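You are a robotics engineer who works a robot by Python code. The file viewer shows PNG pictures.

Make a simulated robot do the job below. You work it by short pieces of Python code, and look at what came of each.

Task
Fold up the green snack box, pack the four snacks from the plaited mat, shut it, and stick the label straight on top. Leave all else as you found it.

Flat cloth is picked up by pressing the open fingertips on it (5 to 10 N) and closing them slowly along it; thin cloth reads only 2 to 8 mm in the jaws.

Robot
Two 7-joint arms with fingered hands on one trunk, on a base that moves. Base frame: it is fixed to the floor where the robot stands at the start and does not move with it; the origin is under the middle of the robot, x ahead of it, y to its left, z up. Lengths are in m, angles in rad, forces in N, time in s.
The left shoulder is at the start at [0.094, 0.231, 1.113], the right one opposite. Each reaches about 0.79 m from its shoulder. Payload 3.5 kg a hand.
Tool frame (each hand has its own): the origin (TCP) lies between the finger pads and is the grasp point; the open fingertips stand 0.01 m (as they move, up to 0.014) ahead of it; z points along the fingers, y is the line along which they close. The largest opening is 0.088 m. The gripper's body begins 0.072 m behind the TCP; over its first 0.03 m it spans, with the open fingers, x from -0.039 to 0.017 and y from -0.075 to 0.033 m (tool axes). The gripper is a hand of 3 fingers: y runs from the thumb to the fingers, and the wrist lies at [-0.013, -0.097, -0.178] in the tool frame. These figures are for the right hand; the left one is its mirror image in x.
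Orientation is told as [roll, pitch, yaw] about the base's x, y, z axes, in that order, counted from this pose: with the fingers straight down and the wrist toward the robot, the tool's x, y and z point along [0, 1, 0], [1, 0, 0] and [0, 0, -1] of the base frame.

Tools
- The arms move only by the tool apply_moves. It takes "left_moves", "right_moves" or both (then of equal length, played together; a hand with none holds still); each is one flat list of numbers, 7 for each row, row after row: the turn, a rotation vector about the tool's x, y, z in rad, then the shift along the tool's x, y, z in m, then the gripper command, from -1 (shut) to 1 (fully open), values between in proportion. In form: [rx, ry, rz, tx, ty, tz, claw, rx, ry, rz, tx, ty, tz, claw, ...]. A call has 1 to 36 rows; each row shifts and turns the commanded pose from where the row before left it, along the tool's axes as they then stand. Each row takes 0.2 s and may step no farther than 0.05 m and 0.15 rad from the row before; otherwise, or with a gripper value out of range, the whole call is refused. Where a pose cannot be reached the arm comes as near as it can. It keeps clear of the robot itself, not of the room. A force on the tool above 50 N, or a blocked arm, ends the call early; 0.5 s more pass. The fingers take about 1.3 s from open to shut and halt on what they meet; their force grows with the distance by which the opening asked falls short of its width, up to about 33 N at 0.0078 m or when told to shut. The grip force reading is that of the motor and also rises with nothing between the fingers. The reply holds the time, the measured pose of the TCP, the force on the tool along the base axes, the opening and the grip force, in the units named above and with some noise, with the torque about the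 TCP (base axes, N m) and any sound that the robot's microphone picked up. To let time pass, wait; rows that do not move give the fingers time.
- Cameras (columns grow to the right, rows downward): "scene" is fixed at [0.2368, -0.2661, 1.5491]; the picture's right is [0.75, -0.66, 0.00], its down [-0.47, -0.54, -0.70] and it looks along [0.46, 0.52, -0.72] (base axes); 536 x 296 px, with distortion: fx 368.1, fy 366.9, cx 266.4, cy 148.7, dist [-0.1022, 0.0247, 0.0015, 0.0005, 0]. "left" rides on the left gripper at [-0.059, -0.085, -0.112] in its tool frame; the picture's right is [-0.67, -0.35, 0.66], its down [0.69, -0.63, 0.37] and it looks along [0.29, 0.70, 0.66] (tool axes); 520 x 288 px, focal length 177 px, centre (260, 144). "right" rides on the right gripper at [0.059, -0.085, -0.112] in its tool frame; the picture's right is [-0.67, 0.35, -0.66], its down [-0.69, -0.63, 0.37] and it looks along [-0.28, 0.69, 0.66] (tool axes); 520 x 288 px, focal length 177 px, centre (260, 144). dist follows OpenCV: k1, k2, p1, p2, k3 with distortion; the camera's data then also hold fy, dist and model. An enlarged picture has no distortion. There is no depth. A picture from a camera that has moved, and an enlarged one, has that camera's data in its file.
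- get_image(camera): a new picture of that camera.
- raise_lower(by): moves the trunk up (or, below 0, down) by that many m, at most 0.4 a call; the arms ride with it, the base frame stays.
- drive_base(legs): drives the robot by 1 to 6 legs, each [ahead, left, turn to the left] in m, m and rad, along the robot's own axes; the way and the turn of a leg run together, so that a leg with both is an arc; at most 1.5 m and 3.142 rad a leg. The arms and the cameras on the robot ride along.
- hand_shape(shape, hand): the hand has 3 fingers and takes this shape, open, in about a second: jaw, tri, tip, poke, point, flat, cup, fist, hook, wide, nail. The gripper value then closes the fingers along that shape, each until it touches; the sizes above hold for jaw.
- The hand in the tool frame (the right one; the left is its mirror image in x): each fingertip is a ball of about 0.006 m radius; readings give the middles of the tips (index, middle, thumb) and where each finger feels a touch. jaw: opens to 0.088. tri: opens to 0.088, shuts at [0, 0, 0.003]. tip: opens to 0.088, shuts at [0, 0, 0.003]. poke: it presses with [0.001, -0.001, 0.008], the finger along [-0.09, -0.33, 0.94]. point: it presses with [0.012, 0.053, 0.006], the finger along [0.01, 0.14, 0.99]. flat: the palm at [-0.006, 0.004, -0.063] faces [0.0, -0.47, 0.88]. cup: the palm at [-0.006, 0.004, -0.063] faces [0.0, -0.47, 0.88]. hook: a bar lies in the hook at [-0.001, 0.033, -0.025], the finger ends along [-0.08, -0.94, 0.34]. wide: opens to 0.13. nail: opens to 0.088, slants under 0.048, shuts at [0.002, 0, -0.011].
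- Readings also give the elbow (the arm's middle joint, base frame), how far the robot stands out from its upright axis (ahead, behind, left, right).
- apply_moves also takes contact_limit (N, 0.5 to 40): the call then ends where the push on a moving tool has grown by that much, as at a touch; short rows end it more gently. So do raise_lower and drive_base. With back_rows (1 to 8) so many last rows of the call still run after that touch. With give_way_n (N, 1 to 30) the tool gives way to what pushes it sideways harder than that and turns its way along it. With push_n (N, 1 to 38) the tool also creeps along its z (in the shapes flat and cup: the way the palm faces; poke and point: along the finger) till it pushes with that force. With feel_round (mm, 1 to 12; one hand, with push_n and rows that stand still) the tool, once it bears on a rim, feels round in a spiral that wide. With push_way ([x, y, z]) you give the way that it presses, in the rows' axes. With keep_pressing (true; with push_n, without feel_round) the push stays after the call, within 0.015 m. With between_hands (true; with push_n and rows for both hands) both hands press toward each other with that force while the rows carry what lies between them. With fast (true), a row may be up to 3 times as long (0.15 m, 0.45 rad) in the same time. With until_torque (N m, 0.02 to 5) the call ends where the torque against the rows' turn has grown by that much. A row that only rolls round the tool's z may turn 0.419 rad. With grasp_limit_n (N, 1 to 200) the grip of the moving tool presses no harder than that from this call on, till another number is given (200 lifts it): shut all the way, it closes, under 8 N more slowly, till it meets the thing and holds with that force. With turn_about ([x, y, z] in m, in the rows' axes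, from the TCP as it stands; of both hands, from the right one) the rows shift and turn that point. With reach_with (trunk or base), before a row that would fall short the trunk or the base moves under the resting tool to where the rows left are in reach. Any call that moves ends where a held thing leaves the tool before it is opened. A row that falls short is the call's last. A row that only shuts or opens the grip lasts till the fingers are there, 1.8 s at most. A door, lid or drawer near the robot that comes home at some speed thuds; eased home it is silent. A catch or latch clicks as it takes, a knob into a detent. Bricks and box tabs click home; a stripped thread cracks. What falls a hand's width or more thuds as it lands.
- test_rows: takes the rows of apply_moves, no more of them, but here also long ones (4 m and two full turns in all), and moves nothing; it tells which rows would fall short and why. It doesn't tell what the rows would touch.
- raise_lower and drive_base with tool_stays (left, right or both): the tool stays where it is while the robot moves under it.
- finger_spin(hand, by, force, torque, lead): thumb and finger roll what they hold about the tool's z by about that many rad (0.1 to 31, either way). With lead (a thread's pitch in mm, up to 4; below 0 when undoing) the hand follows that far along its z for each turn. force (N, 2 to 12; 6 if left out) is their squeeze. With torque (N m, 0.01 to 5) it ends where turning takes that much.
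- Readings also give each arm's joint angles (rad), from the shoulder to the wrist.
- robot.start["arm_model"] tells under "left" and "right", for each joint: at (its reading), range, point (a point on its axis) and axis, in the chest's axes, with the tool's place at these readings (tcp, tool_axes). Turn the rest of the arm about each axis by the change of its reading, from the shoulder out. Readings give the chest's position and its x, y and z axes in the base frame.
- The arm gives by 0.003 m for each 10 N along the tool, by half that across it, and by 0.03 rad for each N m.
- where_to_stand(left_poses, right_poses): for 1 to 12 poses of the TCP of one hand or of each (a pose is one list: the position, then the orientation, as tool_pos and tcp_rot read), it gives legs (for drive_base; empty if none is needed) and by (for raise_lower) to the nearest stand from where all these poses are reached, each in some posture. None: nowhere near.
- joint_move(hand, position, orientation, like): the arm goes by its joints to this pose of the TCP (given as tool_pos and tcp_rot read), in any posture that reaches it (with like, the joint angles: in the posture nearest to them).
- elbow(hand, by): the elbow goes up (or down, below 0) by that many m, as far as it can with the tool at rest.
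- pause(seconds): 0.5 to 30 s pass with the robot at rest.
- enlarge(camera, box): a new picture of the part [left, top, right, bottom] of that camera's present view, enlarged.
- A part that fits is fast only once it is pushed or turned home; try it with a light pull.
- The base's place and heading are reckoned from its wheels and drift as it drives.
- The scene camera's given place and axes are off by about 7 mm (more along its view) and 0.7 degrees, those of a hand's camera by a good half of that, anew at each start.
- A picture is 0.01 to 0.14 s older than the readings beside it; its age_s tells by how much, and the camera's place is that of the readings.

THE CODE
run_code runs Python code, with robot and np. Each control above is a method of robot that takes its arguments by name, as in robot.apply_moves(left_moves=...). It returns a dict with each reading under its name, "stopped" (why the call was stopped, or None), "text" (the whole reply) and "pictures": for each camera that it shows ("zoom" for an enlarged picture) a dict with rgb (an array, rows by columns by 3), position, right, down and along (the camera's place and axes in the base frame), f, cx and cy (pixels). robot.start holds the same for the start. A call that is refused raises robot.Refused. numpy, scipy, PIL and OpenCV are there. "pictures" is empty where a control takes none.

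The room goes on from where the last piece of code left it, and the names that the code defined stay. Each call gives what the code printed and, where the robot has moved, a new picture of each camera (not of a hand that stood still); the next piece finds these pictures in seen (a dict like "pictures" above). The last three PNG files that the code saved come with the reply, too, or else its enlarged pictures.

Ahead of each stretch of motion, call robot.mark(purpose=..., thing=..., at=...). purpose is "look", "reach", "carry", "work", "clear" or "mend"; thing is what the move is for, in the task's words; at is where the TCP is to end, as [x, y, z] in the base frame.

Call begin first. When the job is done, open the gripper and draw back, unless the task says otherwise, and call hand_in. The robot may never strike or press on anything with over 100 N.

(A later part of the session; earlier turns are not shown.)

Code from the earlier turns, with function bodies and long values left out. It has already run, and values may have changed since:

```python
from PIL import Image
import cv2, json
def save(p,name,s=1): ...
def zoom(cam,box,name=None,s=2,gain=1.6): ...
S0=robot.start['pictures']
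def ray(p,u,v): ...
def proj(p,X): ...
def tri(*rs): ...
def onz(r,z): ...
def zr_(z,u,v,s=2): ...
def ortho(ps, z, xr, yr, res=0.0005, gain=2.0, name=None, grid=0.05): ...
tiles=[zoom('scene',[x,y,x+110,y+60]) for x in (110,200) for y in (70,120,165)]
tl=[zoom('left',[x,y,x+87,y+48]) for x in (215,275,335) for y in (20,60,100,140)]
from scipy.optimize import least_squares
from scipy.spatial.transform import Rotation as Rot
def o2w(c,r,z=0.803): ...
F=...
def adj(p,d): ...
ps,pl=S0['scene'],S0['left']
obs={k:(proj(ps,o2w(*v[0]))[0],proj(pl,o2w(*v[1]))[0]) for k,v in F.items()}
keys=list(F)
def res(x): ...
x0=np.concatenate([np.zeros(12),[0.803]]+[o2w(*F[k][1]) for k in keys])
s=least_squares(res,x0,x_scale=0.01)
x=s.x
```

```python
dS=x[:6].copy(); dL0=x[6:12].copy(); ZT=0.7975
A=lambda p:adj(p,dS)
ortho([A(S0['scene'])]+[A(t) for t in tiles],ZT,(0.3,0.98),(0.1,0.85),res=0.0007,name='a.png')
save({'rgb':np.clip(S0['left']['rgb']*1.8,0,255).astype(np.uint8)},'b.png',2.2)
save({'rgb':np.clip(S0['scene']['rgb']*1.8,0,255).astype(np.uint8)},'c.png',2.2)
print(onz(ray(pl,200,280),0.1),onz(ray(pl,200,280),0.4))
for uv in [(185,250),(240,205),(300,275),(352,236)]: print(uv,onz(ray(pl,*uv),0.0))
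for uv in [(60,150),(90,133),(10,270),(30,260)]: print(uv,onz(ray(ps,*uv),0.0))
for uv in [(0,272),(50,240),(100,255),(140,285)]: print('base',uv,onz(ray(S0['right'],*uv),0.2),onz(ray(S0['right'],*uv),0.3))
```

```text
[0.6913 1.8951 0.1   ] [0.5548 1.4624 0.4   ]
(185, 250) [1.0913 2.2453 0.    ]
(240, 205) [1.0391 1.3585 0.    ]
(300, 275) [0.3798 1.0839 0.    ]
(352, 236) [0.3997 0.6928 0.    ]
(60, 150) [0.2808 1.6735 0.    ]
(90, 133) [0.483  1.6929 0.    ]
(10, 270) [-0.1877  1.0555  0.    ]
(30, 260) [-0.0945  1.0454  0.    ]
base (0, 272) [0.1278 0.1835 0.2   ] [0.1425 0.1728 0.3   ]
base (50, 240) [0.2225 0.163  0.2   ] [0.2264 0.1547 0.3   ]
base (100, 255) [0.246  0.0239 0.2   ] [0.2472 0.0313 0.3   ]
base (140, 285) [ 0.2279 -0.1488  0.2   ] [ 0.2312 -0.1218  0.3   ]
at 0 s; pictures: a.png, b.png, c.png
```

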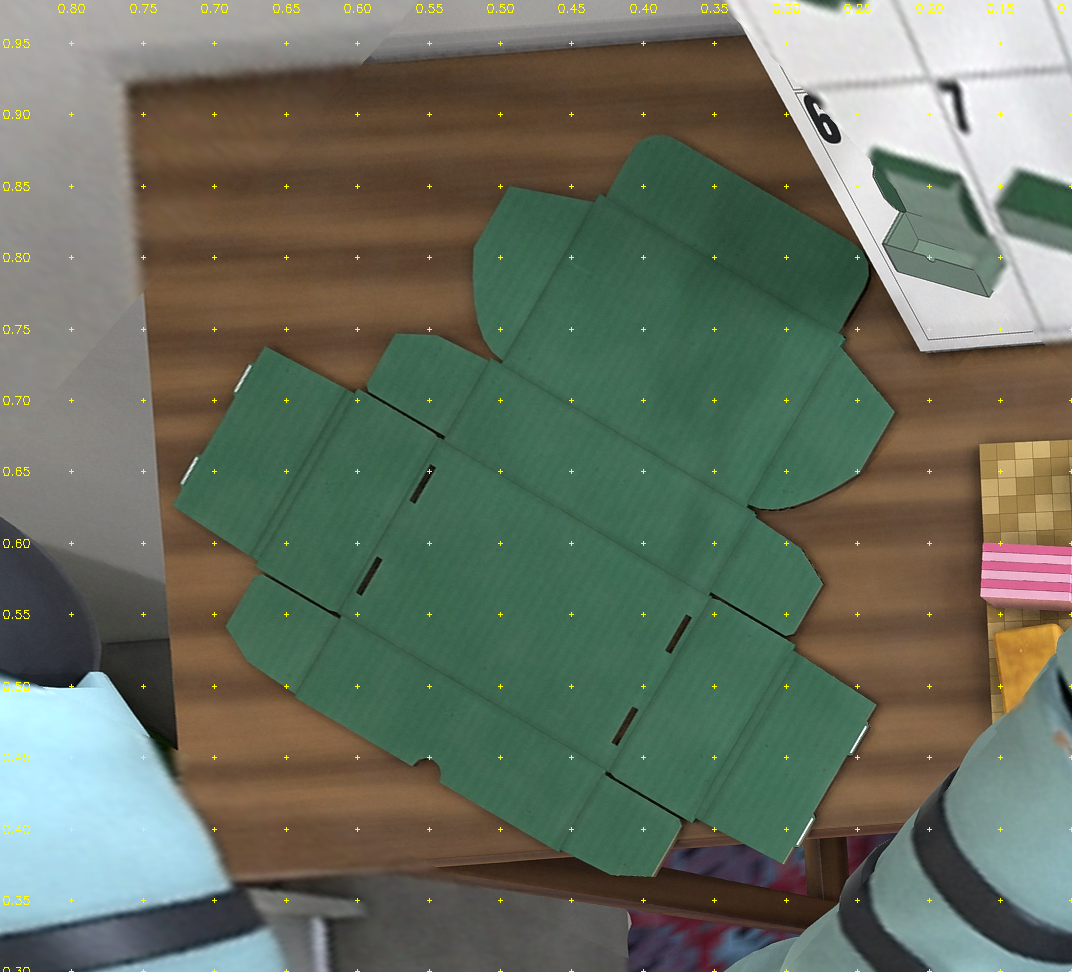

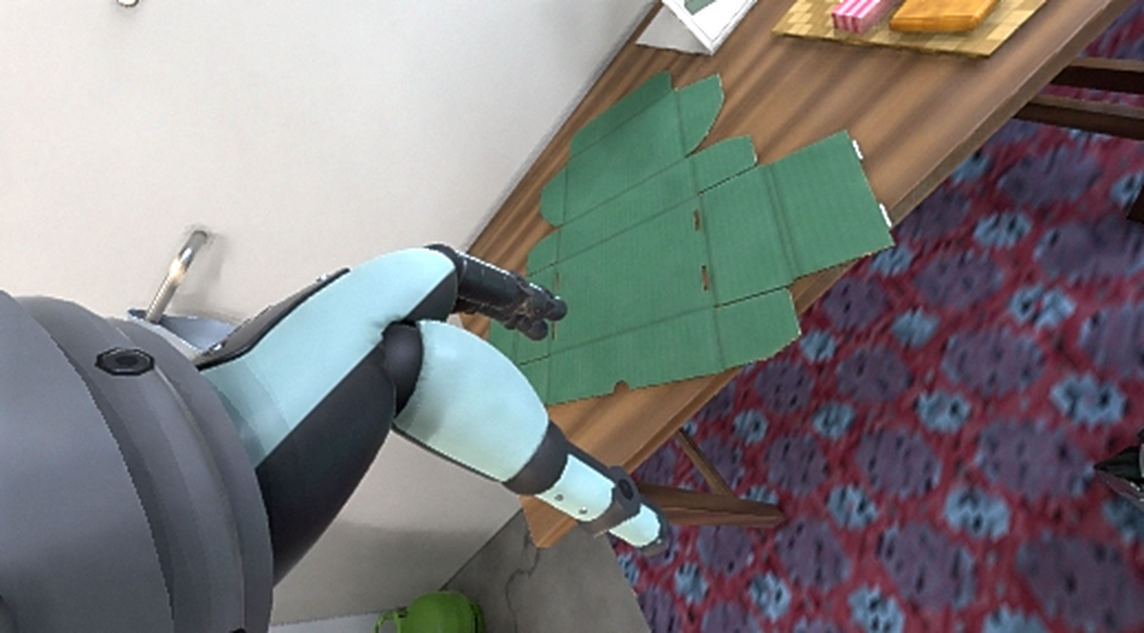

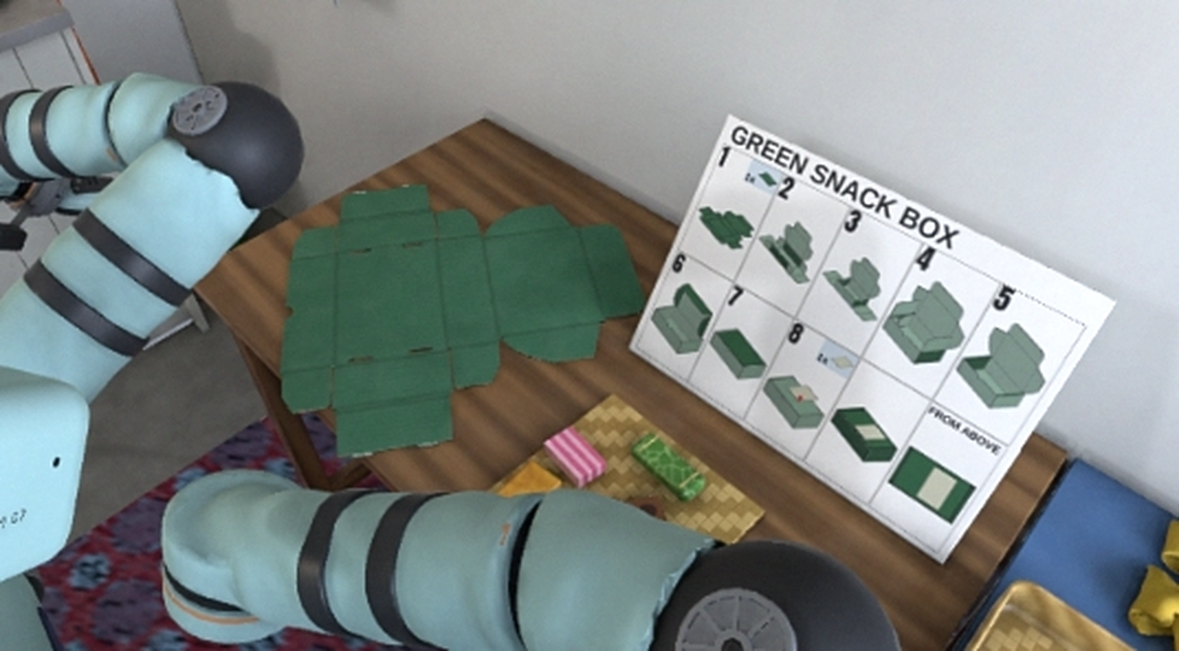

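```python
R0=np.array([[0,1,0],[1,0,0],[0,0,-1.]]).T
def Rrpy(rpy): return Rot.from_euler('xyz',rpy).as_matrix()@R0
def rpy(R): return Rot.from_matrix(R@R0.T).as_euler('xyz')
def Rz(a): return Rot.from_euler('z',a).as_matrix()
D=np.radians
def ori(yaw,lean=0,side=0):
    # yaw deg; lean>0: fingers swing forward (wrist comes down behind); side: roll about the forward axis
    return Rz(D(yaw))@Rot.from_euler('y',-D(lean)).as_matrix()@Rot.from_euler('x',D(side)).as_matrix()@R0
class Fr:
    def __init__(s,x,y,yaw,z=0.7975): s.o=np.array([x,y,z]); s.yaw=yaw; s.R=Rz(D(yaw))
    def p(s,u,v=None,w=None):
        q=np.array(u,float) if v is None else np.array([u,v,w],float)
        return s.o+q@s.R.T
    def inv(s,P): return (np.array(P)-s.o)@s.R
    def ori(s,yaw,lean=0,side=0): return ori(yaw+s.yaw,lean,side)
TB=Fr(0.361,0.717,4.5)
B0=Fr(0.5562,0.4824,-30.1)
c=TB.p(0.05,-0.115,0); B1=Fr(c[0],c[1],4.5); print(c)
FLAT=np.array([0,0.089,-0.016]); SHUT=np.array([0,0,0.003])
def tp(tip,R,off): return (np.array(tip)-R@off,R)
def L6(P): return [float(a) for a in list(P[0])+list(rpy(P[1]))]
Lp=[tp(B0.p(0.11,0.08,0.006),B0.ori(-30),FLAT),tp(B1.p(0.11,0.08,0.006),B1.ori(-50),FLAT),
    tp(B1.p(0.125,0.15,-0.01),B1.ori(-90,30),FLAT),tp(B1.p(0.11,0.095,0.04),B1.ori(-105,25),FLAT),tp(B1.p(0.04,0.095,0.045),B1.ori(-100,5),FLAT)]
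Rp=[tp(B0.p(-0.015,-0.04,0.006),B0.ori(50,25),SHUT),tp(B1.p(-0.015,-0.04,0.006),B1.ori(25,25),SHUT)]
Lp2=[tp(B1.p(-0.125,0.06,-0.01),B1.ori(-55,0),FLAT),tp(B1.p(-0.04,0.06,0.045),B1.ori(-55,0),FLAT),
     tp(B1.p(0,0.225,-0.01),B1.ori(-90,0),FLAT),tp(B1.p(0,0.07,0.04),B1.ori(-90,0),FLAT),tp(B1.p(0,0.105,0.02),B1.ori(-90,0),SHUT)]
Rp2=[tp(B1.p(0.01,-0.04,0.006),B1.ori(60,0),SHUT)]
for a,b in ((Lp,Rp),(Lp2,Rp2),(Lp+Lp2,Rp+Rp2)):
    r=robot.where_to_stand(left_poses=[L6(p) for p in a],right_poses=[L6(p) for p in b]); print(r['text'])
```

```text
[0.4199 0.6063 0.7975]
legs: [[0.0, 0.525, 0.0]]
by: -0.1
legs: [[0.15, 0.375, 0.0]]
by: 0.0
legs: [[0.075, 0.45, 0.0], [0.0, 0.0, -0.524]]
by: 0.0
at 0 s; pictures: scene
```

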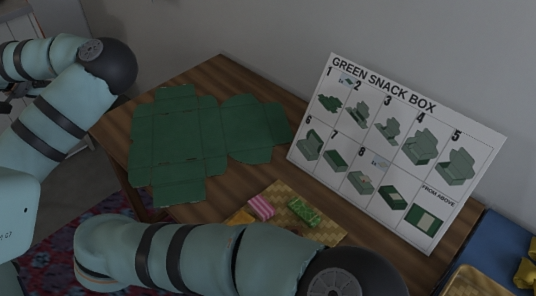

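```python
AM=robot.start['arm_model']
def rotm(ax,a):
    ax=np.array(ax,float); ax/=np.linalg.norm(ax); K=np.array([[0,-ax[2],ax[1]],[ax[2],0,-ax[0]],[-ax[1],ax[0],0]])
    return np.eye(3)+np.sin(a)*K+(1-np.cos(a))*K@K
def fk(h,q):
    m=AM[h]; R=np.eye(3); t=np.zeros(3); pts=[]; axs=[]
    for i in range(7):
        p=np.array(m['point'][i]); pts.append(R@p+t); axs.append(R@np.array(m['axis'][i]))
        Ri=rotm(m['axis'][i],q[i]-m['at'][i]); t=R@(p-Ri@p)+t; R=R@Ri
    return R@np.array(m['tcp'])+t, R@np.array(m['tool_axes']).T, np.array(pts), np.array(axs)
def ik(h,p,R,q0,it=60,null=0.0):
    q=np.array(q0,float); rg=np.array(AM[h]['range']); mid=rg.mean(1); w=(rg[:,1]-rg[:,0])/2
    for k in range(it):
        P,Q,pts,axs=fk(h,q)
        e=np.concatenate([p-P,0.3*Rot.from_matrix(R@Q.T).as_rotvec()])
        J=np.concatenate([np.cross(axs,P-pts),0.3*axs],1).T
        Ji=J.T@np.linalg.inv(J@J.T+1e-4*np.eye(6))
        g=-((q-mid)/w)**7*null
        dq=Ji@e+(np.eye(7)-Ji@J)@g
        q=np.clip(q+dq*min(1,0.3/(np.abs(dq).max()+1e-9)),rg[:,0]+0.02,rg[:,1]-0.02)
        if np.linalg.norm(e)<2e-4 and k>3: break
    return q,np.linalg.norm(e)
def chest(rx,ry,hd,dz=0):
    return np.array([rx,ry,0])+Rz(D(hd))@np.array([0.0351,0,1.0958+dz]), Rz(D(hd))@Rot.from_euler('y',0.2097).as_matrix()
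def interp(a,b,n):
    rv=Rot.from_matrix(a[1].T@b[1]).as_rotvec()
    return [(a[0]+(b[0]-a[0])*t,a[1]@Rot.from_rotvec(rv*t).as_matrix()) for t in np.arange(1,n+1)/n]
def follow(h,poses,C,q0,show=True):
    q=np.array(q0); P,Q,_,_=fk(h,q); cur=(C[0]+C[1]@P,C[1]@Q); worst=0
    for ps_ in poses:
        for p,R in interp(cur,ps_,8):
            q,e=ik(h,C[1].T@(p-C[0]),C[1].T@R,q,null=0.1); worst=max(worst,e)
        cur=ps_; pts=fk(h,q)[2]
        if show: print(h,np.round(q,2),'e %.3f'%e,'elbow',np.round(C[0]+C[1]@pts[3],2),'wrist(ch)',np.round(pts[5],2))
    return worst
for st in [(0.0,0.55,0,-0.05),(0.0,0.62,-10,-0.05),(-0.03,0.55,4.5,-0.1)]:
    print(st); C=chest(*st)
    follow('left',Lp+Lp2,C,AM['left']['at']); follow('right',Rp+Rp2,C,AM['right']['at'])
```

```text
(0.0, 0.55, 0, -0.05)
left [ 1.96 -0.33  2.21  1.04  1.71  1.45  1.14] e 0.000 elbow [0.34 0.6  1.04] wrist(ch) [0.58 0.11 0.04]
left [ 2.15 -0.35  2.45  2.15  1.63  1.91  0.25] e 0.000 elbow [0.32 0.59 1.08] wrist(ch) [ 0.38  0.29 -0.  ]
left [ 1.63  0.35  2.52  1.07  0.86  2.61 -0.57] e 0.000 elbow [0.39 0.81 1.  ] wrist(ch) [ 0.52  0.46 -0.1 ]
left [ 1.82  0.25  2.51  1.1   0.63  2.63 -0.61] e 0.000 elbow [0.4  0.77 1.05] wrist(ch) [ 0.56  0.39 -0.02]
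left [ 2.08 -0.05  2.34  1.77  0.75  2.39 -0.67] e 0.000 elbow [0.37 0.66 1.1 ] wrist(ch) [0.45 0.35 0.04]
left [ 2.24 -0.38  2.55  2.49  1.37  2.55 -0.79] e 0.233 elbow [0.31 0.57 1.1 ] wrist(ch) [ 0.28  0.28 -0.01]
left [ 2.41 -0.38  2.55  2.49  1.39  2.19 -0.27] e 0.098 elbow [0.29 0.56 1.14] wrist(ch) [0.29 0.27 0.04]
left [ 1.9   0.23  2.31  1.84  0.81  2.22 -0.8 ] e 0.000 elbow [0.4  0.76 1.07] wrist(ch) [ 0.38  0.47 -0.02]
left [ 2.18 -0.25  2.37  2.12  0.92  2.31 -0.6 ] e 0.000 elbow [0.34 0.61 1.1 ] wrist(ch) [0.38 0.31 0.03]
left [ 2.29 -0.38  2.48  2.14  1.07  2.22 -0.4 ] e 0.000 elbow [0.3  0.57 1.11] wrist(ch) [0.38 0.26 0.03]
right [ 2.47  0.2  -2.55  2.27 -2.84  1.29 -0.25] e 0.187 elbow [0.33 0.43 1.22] wrist(ch) [ 0.3  -0.09 -0.05]
right [ 2.89 -0.38 -2.55  2.42 -2.84  1.47  0.22] e 0.197 elbow [0.19 0.58 1.2 ] wrist(ch) [ 0.23 -0.08 -0.06]
right [ 2.73 -0.38 -2.55  2.49 -2.84  2.08  1.35] e 0.731 elbow [0.22 0.57 1.17] wrist(ch) [ 0.21 -0.11 -0.09]
(0.0, 0.62, -10, -0.05)
left [ 1.98 -0.35  2.21  1.22  1.76  1.43  1.16] e 0.000 elbow [0.34 0.61 1.04] wrist(ch) [0.56 0.15 0.04]
left [ 2.2  -0.37  2.52  2.31  1.75  1.86  0.29] e 0.000 elbow [0.32 0.59 1.09] wrist(ch) [ 0.33  0.28 -0.01]
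left [ 1.7   0.35  2.55  1.41  0.83  2.63 -0.77] e 0.008 elbow [0.43 0.81 1.02] wrist(ch) [ 0.45  0.48 -0.12]
left [ 1.9   0.25  2.53  1.42  0.68  2.57 -0.7 ] e 0.000 elbow [0.43 0.76 1.07] wrist(ch) [ 0.5   0.42 -0.04]
left [ 2.11 -0.07  2.36  1.99  0.82  2.37 -0.69] e 0.000 elbow [0.38 0.66 1.11] wrist(ch) [0.4  0.36 0.02]
left [ 2.95 -0.38  2.55  2.49  1.37  2.27 -0.29] e 0.432 elbow [0.18 0.58 1.23] wrist(ch) [0.25 0.23 0.16]
left [ 2.62 -0.38  2.55  2.49  1.52  2.12 -0.06] e 0.206 elbow [0.25 0.58 1.18] wrist(ch) [0.28 0.26 0.08]
left [ 1.91  0.25  2.34  2.09  0.86  2.2  -0.9 ] e 0.000 elbow [0.43 0.76 1.08] wrist(ch) [ 0.3   0.46 -0.03]
left [ 2.21 -0.28  2.41  2.31  1.01  2.3  -0.57] e 0.000 elbow [0.33 0.61 1.11] wrist(ch) [0.33 0.31 0.02]
left [ 2.35 -0.38  2.55  2.29  1.2   2.14 -0.31] e 0.009 elbow [0.29 0.58 1.12] wrist(ch) [0.34 0.26 0.03]
right [ 1.24  1.03 -1.27  2.11 -2.84  1.   -2.08] e 0.117 elbow [0.24 0.14 0.98] wrist(ch) [ 0.38 -0.16 -0.03]
right [ 2.92 -0.38 -2.55  2.49 -2.84  1.7   0.47] e 0.325 elbow [0.19 0.61 1.2 ] wrist(ch) [ 0.22 -0.1  -0.05]
right [ 2.65 -0.38 -2.55  2.49 -2.84  2.17  1.27] e 0.762 elbow [0.23 0.6  1.16] wrist(ch) [ 0.21 -0.11 -0.1 ]
(-0.03, 0.55, 4.5, -0.1)
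left [ 1.93 -0.19  2.12  0.57  1.61  1.41  1.45] e 0.000 elbow [0.32 0.67 1.  ] wrist(ch) [0.6  0.06 0.1 ]
left [ 2.27 -0.37  2.4   2.    1.53  1.86  0.45] e 0.000 elbow [0.28 0.6  1.06] wrist(ch) [0.42 0.25 0.06]
left [ 1.69  0.3   2.44  0.89  0.96  2.61 -0.35] e 0.000 elbow [0.34 0.83 0.96] wrist(ch) [ 0.58  0.41 -0.04]
left [ 1.84  0.25  2.47  0.81  0.68  2.69 -0.39] e 0.000 elbow [0.35 0.8  1.  ] wrist(ch) [0.61 0.34 0.04]
left [ 2.18 -0.06  2.35  1.58  0.69  2.43 -0.5 ] e 0.000 elbow [0.32 0.68 1.08] wrist(ch) [0.5  0.31 0.1 ]
left [ 2.57 -0.38  2.55  2.49  1.34  2.24 -0.38] e 0.195 elbow [0.23 0.57 1.12] wrist(ch) [0.28 0.26 0.07]
left [ 2.63 -0.38  2.55  2.49  1.3   2.05  0.02] e 0.048 elbow [0.22 0.57 1.13] wrist(ch) [0.28 0.26 0.09]
left [ 2.05  0.18  2.32  1.72  0.74  2.21 -0.6 ] e 0.000 elbow [0.34 0.76 1.07] wrist(ch) [0.43 0.43 0.04]
left [ 2.3  -0.27  2.35  1.95  0.84  2.34 -0.42] e 0.000 elbow [0.29 0.62 1.08] wrist(ch) [0.42 0.28 0.09]
left [ 2.4  -0.38  2.46  1.96  0.97  2.25 -0.24] e 0.000 elbow [0.26 0.58 1.09] wrist(ch) [0.42 0.22 0.09]
right [ 1.93  1.18 -1.98  2.28 -2.84  1.17 -1.49] e 0.146 elbow [0.32 0.16 1.09] wrist(ch) [ 0.35 -0.19  0.01]
right [ 2.93 -0.29 -2.55  2.47 -2.84  1.34  0.22] e 0.159 elbow [0.16 0.58 1.17] wrist(ch) [ 0.23 -0.09 -0.04]
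right [ 2.03  0.96 -1.84  2.05 -1.96  0.6  -2.64] e 0.000 elbow [0.35 0.22 1.11] wrist(ch) [ 0.38 -0.11  0.07]
at 0 s; pictures: none, as the robot has not moved
```

```python
def rotv(ax,a):
    ax=np.array(ax,float); ax/=np.linalg.norm(ax); K=np.array([[0,-ax[2],ax[1]],[ax[2],0,-ax[0]],[-ax[1],ax[0],0]])
    return np.eye(3)+np.sin(a)[:,None,None]*K+(1-np.cos(a))[:,None,None]*(K@K)
def fk4(h,Q):
    m=AM[h]; n=len(Q); R=np.tile(np.eye(3),(n,1,1)); t=np.zeros((n,3)); pts=[];axs=[]
    for i in range(4):
        p=np.array(m['point'][i]); pts.append(R@p+t); axs.append(R@np.array(m['axis'][i]))
        Ri=rotv(m['axis'][i],Q[:,i]-m['at'][i]); t=np.einsum('nij,nj->ni',R,p-Ri@p)+t; R=R@Ri
    return R@np.array(m['point'][5])+t,R,pts,axs
def wrap(a): return (a+np.pi)%(2*np.pi)-np.pi
def allik(h,p,R):
    m=AM[h]; T0=np.array(m['tool_axes']).T; rg=np.array(m['range'])
    Rd=R@T0.T; W=p+Rd@(np.array(m['point'][5])-np.array(m['tcp']))
    g=np.linspace(-2.55,2.55,52)
    Q=np.array([[a,b,c,1.5] for c in g for a,b in((0.3,0.4),(2.0,0.4),(1,1.6))])
    for k in range(25):
        P,_,pts,axs=fk4(h,Q); e=W-P
        J=np.stack([np.cross(axs[i],P-pts[i]) for i in(0,1,3)],-1)
        dq=np.linalg.solve(J.transpose(0,2,1)@J+1e-4*np.eye(3),(J.transpose(0,2,1)@e[...,None]))[...,0]
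        dq*=np.minimum(1,0.5/(np.abs(dq).max(1)+1e-9))[:,None]
        Q[:,[0,1,3]]+=dq; Q=np.clip(Q,rg[:4,0],rg[:4,1])
    P,R4,pts,_=fk4(h,Q); ok=np.linalg.norm(W-P,axis=1)<1e-3
    Q=Q[ok];R4=R4[ok];E=pts[3][ok]
    if not len(Q): return np.zeros((0,7)),np.zeros((0,3))
    _,ix=np.unique(np.round(Q,1),axis=0,return_index=True); Q=Q[ix];R4=R4[ix];E=E[ix]
    a5,a6,a7=[np.array(m['axis'][i])/np.linalg.norm(m['axis'][i]) for i in(4,5,6)]
    out=[];Es=[]
    def ang(ax,u,v):
        u=u-ax*(ax@u);v=v-ax*(ax@v);return np.arctan2(ax@np.cross(u,v),u@v)
    for q,r4,el in zip(Q,R4,E):
        M=r4.T@Rd; tgt=M@a7; c=a5@a6
        al=(c*(a6@a7)-a5@tgt)/(c*c-1); be=(c*(a5@tgt)-a6@a7)/(c*c-1); cr=np.cross(a5,a6)
        g2=(1-al*al-be*be-2*al*be*c)/(cr@cr)
        if g2<0: continue
        for sg in(1,-1):
            zz=al*a5+be*a6+sg*np.sqrt(g2)*cr
            t6=ang(a6,a7,zz);t5=ang(a5,zz,tgt); N=(rotm(a5,t5)@rotm(a6,t6)).T@M; t7=ang(a7,a6,N@a6)
            qq=np.concatenate([q,wrap(np.array([t5,t6,t7])+m['at'][4:])])
            if (qq>=rg[:,0]).all() and (qq<=rg[:,1]).all(): out.append(qq);Es.append(el)
    return np.array(out).reshape(-1,7),np.array(Es).reshape(-1,3)
def best(h,poses,C,q0=None,n=3,show=False,zmin=0.9):
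    rg=np.array(AM[h]['range']); seq=[poses[0]]
    for a,b in zip(poses,poses[1:]): seq+=interp(a,b,n)
    cost=None; hist=[]
    for p,R in seq:
        Q,E=allik(h,C[1].T@(p-C[0]),C[1].T@R)
        if not len(Q): 
            if show: print('unreachable',len(hist)/n)
            return 999,None
        Ew=C[0]+E@C[1].T
        mg=np.minimum(Q-rg[:,0],rg[:,1]-Q).min(1); mg=np.minimum(mg,np.abs(Q[:,5])*0.7)
        Ec=E
        c=4*np.maximum(0,0.4-mg)**2/0.16*0.25+50*np.maximum(0,0.17-np.abs(Ec[:,1]))*(Ec[:,0]<0.22)+30*np.maximum(0,zmin-Ew[:,2])*(TB.inv(Ew)[:,0]>-0.08)
        if cost is None: cost=c+(0 if q0 is None else 0.1*((Q-q0)**2).sum(1)); bk=None
        else:
            T=cost[:,None]+((Qp[:,None]-Q[None])**2).sum(2); bk=T.argmin(0); cost=T.min(0)+c
        hist.append((Q,Ew,bk,mg)); Qp=Q
    i=cost.argmin(); tot=cost[i]; path=[]
    for Q,Ew,bk,mg in hist[::-1]:
        path.append((Q[i],Ew[i],mg[i])); i=bk[i] if bk is not None else i
    path=path[::-1]
    if show:
        for q,e,g in path[::n]: print(h,np.round(q,2),np.round(e,2),round(g,2))
    return tot,path
import time; t0=time.time()
for dz in(-0.1,0,0.1,0.2):
  for st in [(-0.05,0.55,4.5),(0.03,0.55,4.5),(0.03,0.65,-10),(0.05,0.55,-20),(0.08,0.75,-25)]:
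    C=chest(*st,dz)
    print(dz,st,[round(float(best(h,P,C,n=2)[0]),1) for h,P in(('left',Lp),('right',Rp),('left',Lp2),('right',Rp[1:]+Rp2))])
print(time.time()-t0)
```

```text
-0.1 (-0.05, 0.55, 4.5) [999.0, 0.7, 999.0, 1.2]
-0.1 (0.03, 0.55, 4.5) [5.4, 999.0, 999.0, 999.0]
-0.1 (0.03, 0.65, -10) [7.1, 999.0, 999.0, 999.0]
-0.1 (0.05, 0.55, -20) [999.0, 0.4, 999.0, 1.0]
-0.1 (0.08, 0.75, -25) [999.0, 999.0, 999.0, 999.0]
0 (-0.05, 0.55, 4.5) [999.0, 0.2, 999.0, 0.9]
0 (0.03, 0.55, 4.5) [4.0, 1.1, 999.0, 1.7]
0 (0.03, 0.65, -10) [4.8, 0.7, 999.0, 1.4]
0 (0.05, 0.55, -20) [5.0, 0.1, 999.0, 0.9]
0 (0.08, 0.75, -25) [999.0, 0.5, 999.0, 1.1]
0.1 (-0.05, 0.55, 4.5) [999.0, 0.1, 1.9, 0.9]
0.1 (0.03, 0.55, 4.5) [999.0, 0.1, 3.3, 1.0]
0.1 (0.03, 0.65, -10) [3.7, 0.1, 4.6, 0.7]
0.1 (0.05, 0.55, -20) [3.1, 0.1, 17.7, 0.9]
0.1 (0.08, 0.75, -25) [4.2, 0.2, 999.0, 0.6]
0.2 (-0.05, 0.55, 4.5) [999.0, 0.1, 2.0, 0.9]
0.2 (0.03, 0.55, 4.5) [999.0, 0.1, 1.6, 0.8]
0.2 (0.03, 0.65, -10) [999.0, 0.1, 1.7, 0.6]
0.2 (0.05, 0.55, -20) [999.0, 0.1, 2.0, 0.9]
0.2 (0.08, 0.75, -25) [4.6, 0.2, 2.3, 0.4]
15.57102084159851
at 0 s; pictures: none, as the robot has not moved
```

```python
for dz in(0.07,0.12):
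  for st in [(0.03,0.6,-5),(0.03,0.65,-10),(0.05,0.62,-5),(0.05,0.6,-10),(0.05,0.68,-15)]:
    C=chest(*st,dz)
    print(dz,st,[round(float(best(h,P,C,n=2)[0]),1) for h,P in(('left',Lp),('right',Rp),('left',Lp2),('right',Rp[1:]+Rp2))])
C=chest(0.04,0.62,-8,0.11)
best('left',Lp+Lp2,C,AM['left']['at'],show=True); best('right',Rp+Rp2,C,AM['right']['at'],show=True);
```

```text
0.07 (0.03, 0.6, -5) [3.5, 0.1, 999.0, 0.9]
0.07 (0.03, 0.65, -10) [3.6, 0.2, 999.0, 0.8]
0.07 (0.05, 0.62, -5) [3.4, 0.3, 999.0, 1.1]
0.07 (0.05, 0.6, -10) [3.3, 0.1, 999.0, 0.9]
0.07 (0.05, 0.68, -15) [3.8, 0.2, 999.0, 0.8]
0.12 (0.03, 0.6, -5) [4.3, 0.1, 3.4, 0.8]
0.12 (0.03, 0.65, -10) [3.9, 0.1, 3.6, 0.7]
0.12 (0.05, 0.62, -5) [3.8, 0.1, 3.8, 0.8]
0.12 (0.05, 0.6, -10) [3.5, 0.1, 4.2, 0.8]
0.12 (0.05, 0.68, -15) [3.6, 0.1, 4.3, 0.7]
left [ 0.87  0.01 -0.05  1.03  0.86 -1.33 -0.33] [0.35 0.78 0.97] 0.41
left [ 0.05 -0.08  0.15  2.08  0.94 -1.74 -0.23] [0.12 0.83 0.9 ] 0.33
left [ 0.46  0.32  0.45  0.96  2.   -2.05 -1.19] [0.27 0.92 0.93] 0.72
left [ 0.53  0.4   0.15  1.14  2.13 -2.11 -0.97] [0.29 0.93 0.95] 0.73
left [ 0.24  0.58 -0.05  1.85  1.88 -1.87 -0.6 ] [0.22 1.   0.95] 0.67
left [-0.74  0.11 -0.35  2.41  0.65 -1.15 -0.45] [-0.09  0.89  1.  ] 0.11
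left [-0.42 -0.07 -0.15  2.5   0.88 -1.73 -0.23] [-0.01  0.84  0.94] 0.01
left [-0.06  0.42  0.35  1.86  1.84 -2.07 -0.77] [0.12 0.99 0.93] 0.65
left [ 0.08  0.26  0.05  2.13  1.63 -2.12 -0.32] [0.15 0.93 0.91] 0.38
left [ 0.13 -0.02  0.05  2.11  1.48 -2.3  -0.29] [0.15 0.84 0.9 ] 0.38
right [ 0.25  0.38 -0.45  1.85  0.39 -0.74  0.37] [0.11 0.27 0.91] 0.52
right [-0.02  0.23 -0.65  2.07  0.2  -0.78  0.25] [0.03 0.33 0.9 ] 0.45
right [ 0.5   0.32 -0.65  1.86  1.11 -1.51  0.06] [0.19 0.29 0.92] 0.65
at 0 s; pictures: none, as the robot has not moved
```

```python
ST=dict(robot.start); LOG=[]
def upd(r,show=True):
    global ST
    ST.update({k:v for k,v in r.items() if k!='pictures'}); LOG.append(r)
    if show:
        s='t=%.1f stopped=%s'%(r.get('time',-1),r.get('stopped'))
        for h in('left','right'):
            if h+'_tool_pos' in r:
                s+='\n %s p=%s rpy=%s F=%s M=%s op=%s g=%s q=%s'%(h,np.array(r[h+'_tool_pos']),np.round(np.degrees(r[h+'_tcp_rot']),1),r.get(h+'_contact_force'),r.get(h+'_moment'),r.get(h+'_opening'),r.get(h+'_gripper_force'),np.round(r.get(h+'_joint angles',[0]),2))
        known=set(robot.start.keys())
        for k in r:
            if k not in known: s+='\n  %s: %s'%(k,r[k])
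        ex=[l for l in r['text'].split('\n') if l.split(':')[0] not in r]
        if ex: s+='\n  '+' | '.join(ex)
        print(s)
    return r
def pose(h): return np.array(ST[h+'_tool_pos']),Rrpy(ST[h+'_tcp_rot'])
def CH(): return np.array(ST['chest position']),np.array(ST['chest axes']).T
def mark(p,t,at): robot.mark(purpose=p,thing=t,at=[float(a) for a in at])
mark('reach','green snack box',B0.p(0.03,0.08,0.12))
upd(robot.raise_lower(by=0.11))
r=upd(robot.drive_base(legs=[[0.0,0.62,-0.14]])); print(r['text'])
```

```text
t=1.9 stopped=None
 left p=[0.3106 0.4763 1.1221] rpy=[ 0.2  0.  -0.1] F=[-0.1, 0.2, -0.7] M=[-0.05, 0.03, 0.0] op=0.0875 g=0.1 q=[1.88 0.3  1.73 2.24 0.93 2.43 0.13]
 right p=[0.342  0.0316 1.0767] rpy=[-0.1  0.1  0. ] F=[0.5, 0.0, 0.3] M=[0.0, 0.0, -0.02] op=0.0877 g=0.0 q=[ 2.27  0.55 -1.72  2.22 -2.24  1.51 -1.37]
t=5.5 stopped=None
 left p=[0.4236 1.0378 1.1244] rpy=[ 0.2 -0.1 -8.8] F=[-0.6, -0.3, 0.4] M=[-0.01, -0.02, -0.03] op=0.0875 g=0.1 q=[1.89 0.3  1.72 2.24 0.92 2.43 0.13]
 right p=[0.386  0.5916 1.0779] rpy=[ 0.2  0.1 -8.8] F=[0.5, 0.2, -0.4] M=[0.02, 0.02, -0.06] op=0.0877 g=0.1 q=[ 2.27  0.55 -1.72  2.22 -2.24  1.51 -1.37]
time: 5.5
left_tool_pos: [0.4236, 1.0378, 1.1244]
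left_tcp_rot: [0.003, -0.001, -0.154]
left_contact_force: [-0.6, -0.3, 0.4]
left_moment: [-0.01, -0.02, -0.03]
left_opening: 0.0875
left_gripper_force: 0.1
left_shape: jaw
left_fingertips: [[-0.0049, 0.0493, 0.0026], [0.0087, 0.0506, 0.0031], [0.0002, -0.0508, 0.0016]]
left_joint angles: [1.887, 0.305, 1.724, 2.244, 0.925, 2.431, 0.127]
left_elbow: [0.4213, 0.794, 1.3013]
right_tool_pos: [0.386, 0.5916, 1.0779]
right_tcp_rot: [0.004, 0.001, -0.154]
right_contact_force: [0.5, 0.2, -0.4]
right_moment: [0.02, 0.02, -0.06]
right_opening: 0.0877
right_gripper_force: 0.1
right_shape: jaw
right_fingertips: [[0.0056, 0.0488, 0.0015], [-0.0085, 0.0502, 0.0032], [0.0, -0.0499, 0.0005]]
right_joint angles: [2.271, 0.55, -1.717, 2.224, -2.238, 1.508, -1.374]
right_elbow: [0.3047, 0.3544, 1.4113]
trunk travel left (down, up): [-0.285, 0.169]
robot x, y, heading: [0.0442, 0.6146, -0.148]
stands out: [0.424, 0.23, 0.535, 0.302]
chest position: [0.0409, 0.614, 1.2092]
chest axes: [[0.985, -0.1528, -0.0801], [0.1533, 0.9882, 0.0009], [0.0791, -0.0131, 0.9968]]
at 6 s; pictures: scene, right, left
```

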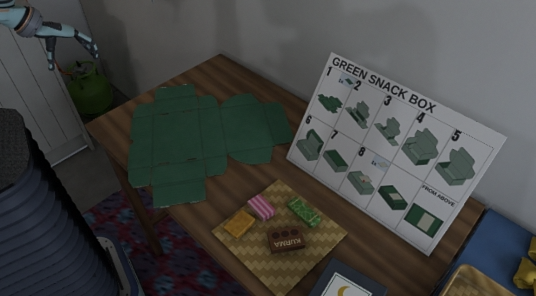

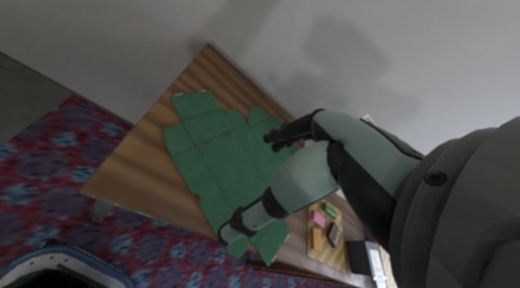

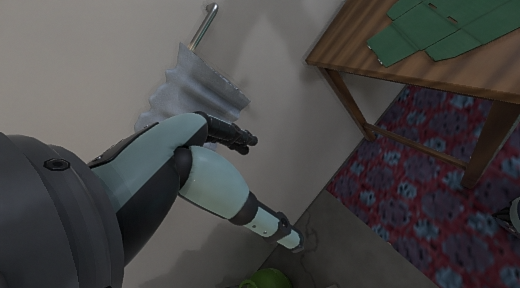

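```python
def zoomc(cam,cx,cy,w,name=None,s=2,gain=1.8):
    W,H=(536,296) if cam=='scene' else (520,288); h=w*H/W
    cx=min(max(cx,w/2),W-w/2); cy=min(max(cy,h/2),H-h/2)
    return zoom(cam,[int(cx-w/2),int(cy-h/2),int(cx+w/2),int(cy+h/2)],name,s,gain)
S1=dict(seen)
tr=[zoomc('right',x,y,120) for x in(200,270) for y in(115,165,215,255)]
ortho([S1['right']]+tr,ZT,(0.3,0.98),(0.1,0.85),res=0.0007,name='a.png')
zoomc('scene',350,270,100,'b.png')
zoomc('scene',55,40,110,'c.png')
```

```text
at 6 s; pictures: a.png, b.png, c.png
```

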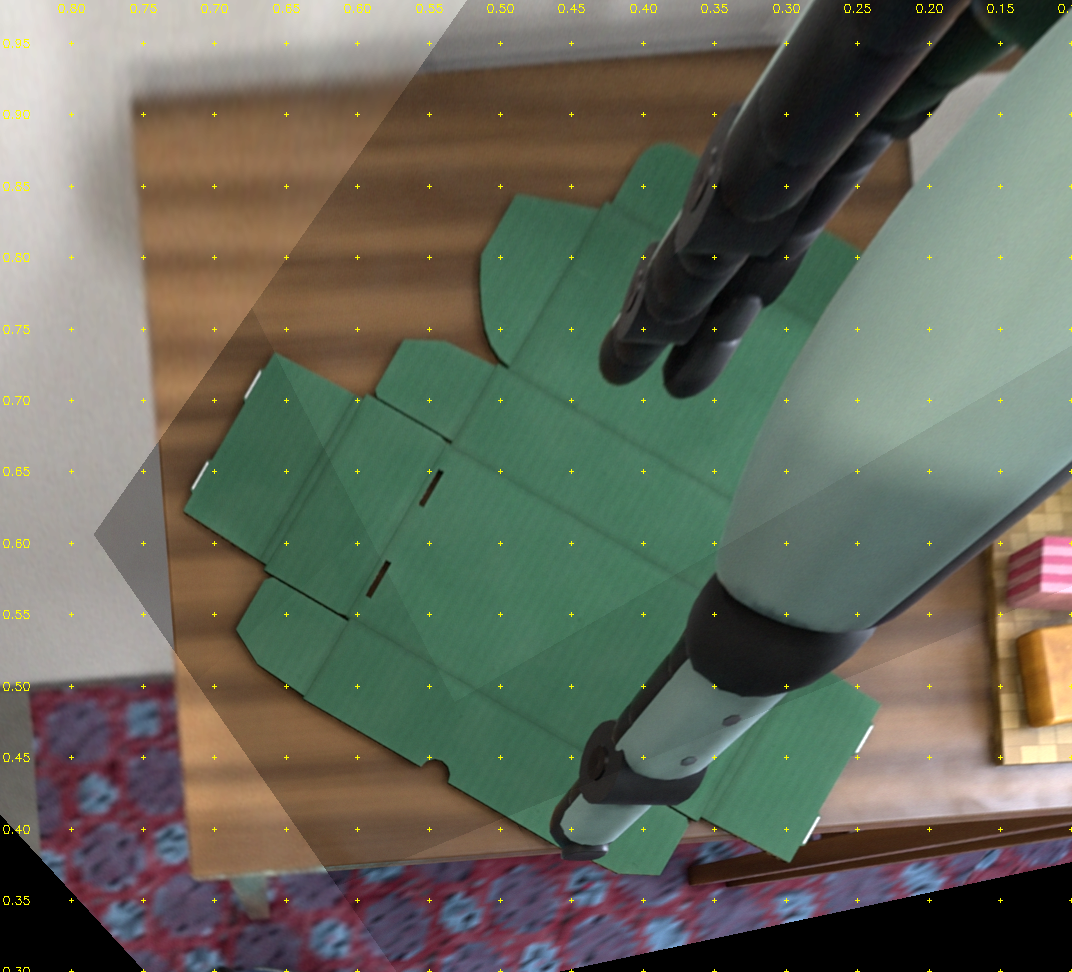

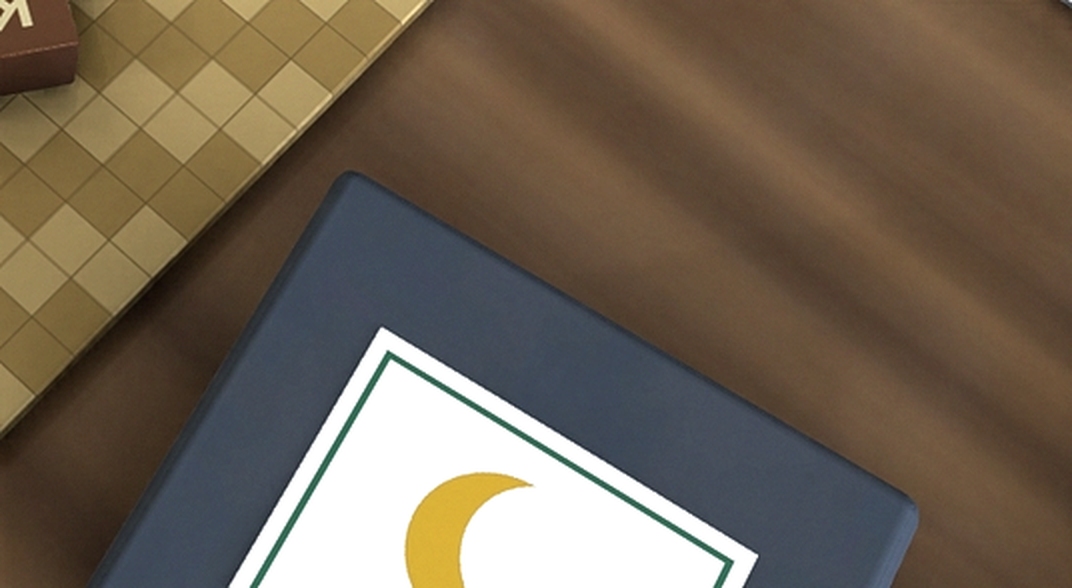

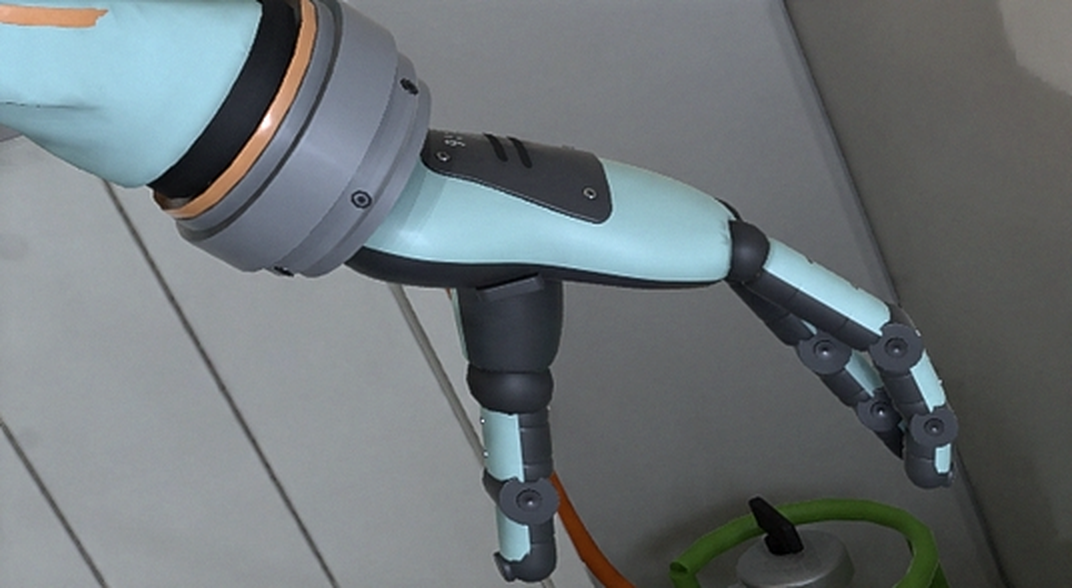

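```python
zh=A(zoomc('scene',55,40,110))
for h in('left','right'): print(h,proj(zh,pose(h)[0])*2)
h='left'; P,R=pose(h)
def onplane(r,P,n): o,d=r; return o+d*((P-o)@n)/(d@n)
for nm,uv,xx in [('thumb',(528,560),0),('tip',(928,462),0.009),('dip',(934,428),0.014),('pip',(897,347),0.016),('mcp',(750,250),0.016),('back',(610,158),0.0),('backw',(430,130),0.0),('thumbIP',(528,498),0.004),('thumbMCP',(510,385),0),('cuffLow',(280,275),0),('cuffTop',(400,40),0)]:
    X=onplane(zr_(zh,*uv),P-R[:,0]*xx,R[:,0]); print(nm,(X-P)@R)
print(CH())
C=CH()
Lp[0]=tp(B0.p(0.11,0.08,0.006),B0.ori(-30),FLAT)
_,pl_=best('left',Lp,C,show=True); _,pr_=best('right',Rp,C,show=True)
```

```text
left [[ 275.8608 -192.1417]]
right [[720.2637 505.3749]]
thumb [ 0.     -0.0376  0.2873]
tip [-0.009   0.118   0.2897]
dip [-0.014   0.1247  0.2731]
pip [-0.016   0.1226  0.234 ]
mcp [-0.016   0.0849  0.1804]
back [-0.      0.0522  0.1403]
backw [-0.     -0.0005  0.115 ]
thumbIP [-0.004  -0.027   0.2599]
thumbMCP [-0.     -0.0146  0.2155]
cuffLow [ 0.     -0.0682  0.1531]
cuffTop [0.     0.0035 0.0821]
(array([0.0409, 0.614 , 1.2092]), array([[ 0.985 ,  0.1533,  0.0791],
       [-0.1528,  0.9882, -0.0131],
       [-0.0801,  0.0009,  0.9968]]))
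left [ 0.89  0.02 -0.05  0.73  0.9  -1.17 -0.47] [0.35 0.77 1.02] 0.42
left [ 0.01 -0.04  0.15  1.95  0.94 -1.7  -0.24] [0.12 0.84 0.91] 0.36
left [ 0.53  0.31  0.65  0.66  1.78 -2.09 -1.33] [0.29 0.91 0.97] 0.62
left [ 0.61  0.21  0.55  0.89  1.86 -2.41 -0.98] [0.31 0.87 0.97] 0.46
left [ 0.24  0.21  0.25  1.7   1.85 -2.4  -0.51] [0.2  0.9  0.92] 0.47
right [ 0.95  0.8  -1.55  1.72 -0.18 -0.79  1.97] [0.25 0.18 1.08] 0.55
right [ 0.77  0.66 -1.55  1.97 -0.16 -1.05  1.79] [0.22 0.21 1.02] 0.54
at 6 s; pictures: 052_zoom.png
```

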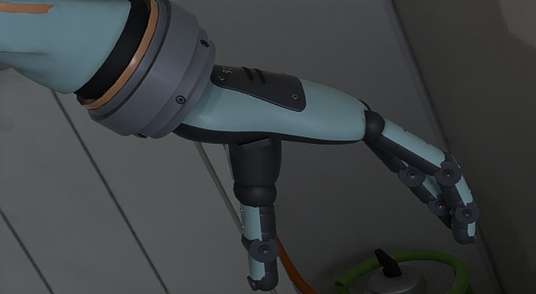

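```python
h='right'; P,R=pose(h)
for nm,uv,xx in [('thumb',(528,560),0),('tip',(928,462),-0.009),('dip',(934,428),-0.014),('pip',(897,347),-0.016),('mcp',(750,250),-0.016),('back',(610,158),0.0),('backw',(430,130),0.0),('thumbIP',(528,498),-0.004),('thumbMCP',(510,385),0),('cuffLow',(280,275),-0.02),('cuffTop',(400,40),-0.013),('palm',(640,283),-0.03)]:
    X=onplane(zr_(zh,*uv),P+R[:,0]*xx,R[:,0]); print(nm,(X-P)@R)
def postures(h,ps_,step=4):
    C=CH(); Q,E=allik(h,C[1].T@(ps_[0]-C[0]),C[1].T@ps_[1]); rg=np.array(AM[h]['range'])
    o=np.lexsort((Q[:,2],np.sign(Q[:,5])))
    for i in o[::step]: print(h,np.round(Q[i],2),np.round(C[0]+C[1]@E[i],2),round(np.minimum(Q[i]-rg[:,0],rg[:,1]-Q[i]).min(),2))
hovL=tp(B0.p(0.11,0.08,0.06),B0.ori(-30),FLAT); hovR=tp(B0.p(-0.015,-0.04,0.06),B0.ori(50,25),SHUT)
postures('left',hovL); postures('right',hovR)
```

```text
thumb [ 0.     -0.0491 -0.0002]
tip [-0.009   0.0533 -0.0005]
dip [-0.014   0.0576 -0.0123]
pip [-0.016   0.0561 -0.0384]
mcp [-0.016   0.0313 -0.0736]
back [ 0.      0.0099 -0.0975]
backw [ 0.     -0.0249 -0.1141]
thumbIP [-0.004  -0.0422 -0.019 ]
thumbMCP [ 0.     -0.0341 -0.0476]
cuffLow [-0.02   -0.0682 -0.0977]
cuffTop [-0.013  -0.0221 -0.1409]
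palm [-0.03    0.0038 -0.079 ]
left [ 1.71  0.29 -2.55  0.96 -2.35 -0.36 -1.43] [0.43 0.77 1.22] 0.02
left [ 1.46  0.49 -1.85  0.97  2.25 -0.43 -0.32] [0.43 0.83 1.17] 0.62
left [ 1.28  0.51 -1.45  0.97  1.82 -0.65 -0.12] [0.42 0.85 1.13] 0.91
left [ 1.1   0.45 -1.05  0.97  1.55 -0.89 -0.08] [0.4  0.85 1.08] 0.85
left [ 0.91  0.23 -0.45  0.96  1.19 -1.22 -0.16] [0.37 0.82 1.03] 0.63
left [ 0.87  0.03 -0.05  0.95  0.93 -1.39 -0.29] [0.35 0.78 1.01] 0.43
left [ 0.94 -0.24  0.55  0.96  0.51 -1.5  -0.55] [0.33 0.71 1.02] 0.16
left [ 1.1  -0.39  1.05  0.97  0.18 -1.48 -0.78] [0.32 0.67 1.05] 0.02
left [ 1.65 -0.32  2.35  0.96 -0.67 -1.12 -1.36] [0.36 0.65 1.16] 0.08
left [ 1.68  0.33 -2.45  0.96  0.37  0.33  1.69] [0.43 0.78 1.21] 0.12
left [ 1.5   0.48 -1.95  0.97 -0.93  0.39  2.53] [0.43 0.82 1.18] 0.47
left [ 1.32  0.51 -1.55  0.97 -1.54  0.59  2.69] [0.42 0.85 1.14] 0.31
left [ 1.14  0.47 -1.15  0.97 -1.96  0.83  2.63] [0.41 0.85 1.09] 0.37
left [ 0.94  0.27 -0.55  0.96 -2.53  1.17  2.36] [0.37 0.83 1.04] 0.33
left [ 0.94 -0.24  0.55  0.96  2.78  1.5   1.72] [0.33 0.71 1.02] 0.08
left [ 1.1  -0.39  1.05  0.97  2.46  1.48  1.5 ] [0.32 0.67 1.05] 0.02
left [ 1.65 -0.32  2.35  0.96  1.87  1.12  1.17] [0.36 0.65 1.16] 0.08
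right [ 1.72  0.57 -2.45  1.86 -0.05 -1.16  2.96] [0.35 0.27 1.24] 0.04
right [ 1.44  0.8  -2.05  1.87 -0.09 -1.    2.47] [0.31 0.2  1.19] 0.52
right [ 1.13  0.88 -1.65  1.88 -0.03 -0.89  2.02] [0.26 0.17 1.13] 0.63
right [ 0.81  0.85 -1.25  1.88  0.09 -0.82  1.56] [0.22 0.16 1.06] 0.64
right [ 0.51  0.68 -0.85  1.87  0.28 -0.81  1.02] [0.17 0.19 0.99] 0.65
right [ 0.27  0.34 -0.45  1.85  0.5  -0.9   0.39] [0.11 0.27 0.93] 0.66
right [ 0.15 -0.15 -0.05  1.84  0.63 -1.1  -0.24] [0.1  0.41 0.91] 0.25
right [ 1.72  0.57 -2.45  1.86  2.45  1.16 -0.82] [0.35 0.27 1.24] 0.12
right [ 1.44  0.8  -2.05  1.87  2.52  1.   -1.21] [0.31 0.2  1.19] 0.34
right [ 1.13  0.88 -1.65  1.88  2.65  0.89 -1.58] [0.26 0.17 1.13] 0.22
right [ 0.81  0.85 -1.25  1.88  2.81  0.82 -2.  ] [0.22 0.16 1.06] 0.05
at 6 s; pictures: none, as the robot has not moved
```

```python
def jm(h,ps_,like=None):
    kw=dict(hand=h,position=[float(a) for a in ps_[0]],orientation=[float(a) for a in rpy(ps_[1])])
    if like is not None: kw['like']=[float(a) for a in like]
    return upd(robot.joint_move(**kw))
hovL=tp(B0.p(0.11,0.08,0.08),B0.ori(-30),FLAT); hovR=tp(B0.p(-0.015,-0.04,0.09),B0.ori(50,25),SHUT)
mark('reach','green snack box',hovR[0])
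jm('right',hovR,[0.4,0.55,-0.65,1.86,0.39,-0.84,0.7])
mark('reach','green snack box',hovL[0])
r=upd(robot.hand_shape(shape='flat',hand='left')); print(r['left_fingertips'])
jm('left',hovL,[0.9,0.15,-0.3,0.96,1.1,-1.28,-0.2]); print(ST['chest position'],ST['left_fingertips'])
```

```text
t=9.1 stopped=None
 left p=[0.4238 1.0374 1.123 ] rpy=[ 0.2 -0.1 -8.8] F=[-0.7, -0.5, 0.6] M=[0.01, -0.01, -0.01] op=0.0875 g=0.1 q=[1.89 0.31 1.72 2.24 0.92 2.43 0.13]
 right p=[0.5234 0.4551 0.8894] rpy=[ -0.1 -25.2  20.1] F=[0.3, -0.2, -0.4] M=[-0.01, 0.03, -0.03] op=0.0877 g=0.0 q=[ 0.42  0.59 -0.64  1.95  0.46 -0.93  0.77]
t=10.0 stopped=None
 left p=[0.4238 1.0374 1.123 ] rpy=[ 0.2 -0.1 -8.8] F=[-0.1, -0.5, 0.2] M=[0.0, 0.0, 0.04] op=0.0 g=0.0 q=[1.89 0.31 1.72 2.24 0.92 2.43 0.13]
 right p=[0.5234 0.4551 0.8894] rpy=[ -0.1 -25.2  20.1] F=[-0.2, 0.1, -1.0] M=[-0.03, -0.01, 0.02] op=0.0877 g=0.0 q=[ 0.42  0.59 -0.64  1.95  0.46 -0.93  0.77]
[[-0.0091, 0.0805, -0.0189], [0.0084, 0.0859, -0.0124], [-0.0421, 0.0421, -0.0362]]
t=15.4 stopped=None
 left p=[0.6483 0.5742 0.8621] rpy=[  0.1   0.1 -60.2] F=[-0.5, -0.7, 0.5] M=[0.01, -0.01, 0.01] op=0.0 g=0.1 q=[ 0.89  0.18 -0.31  1.03  1.11 -1.36 -0.13]
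 right p=[0.522  0.4535 0.8905] rpy=[  0.2 -24.9  20. ] F=[0.1, 0.5, 0.3] M=[0.01, 0.02, -0.05] op=0.0877 g=0.0 q=[ 0.41  0.58 -0.63  1.95  0.47 -0.94  0.76]
[0.0403, 0.6153, 1.2087] [[-0.0093, 0.0786, -0.0181], [0.0085, 0.0888, -0.0162], [-0.0338, 0.0485, -0.04]]
at 15 s; pictures: scene, right, left
```

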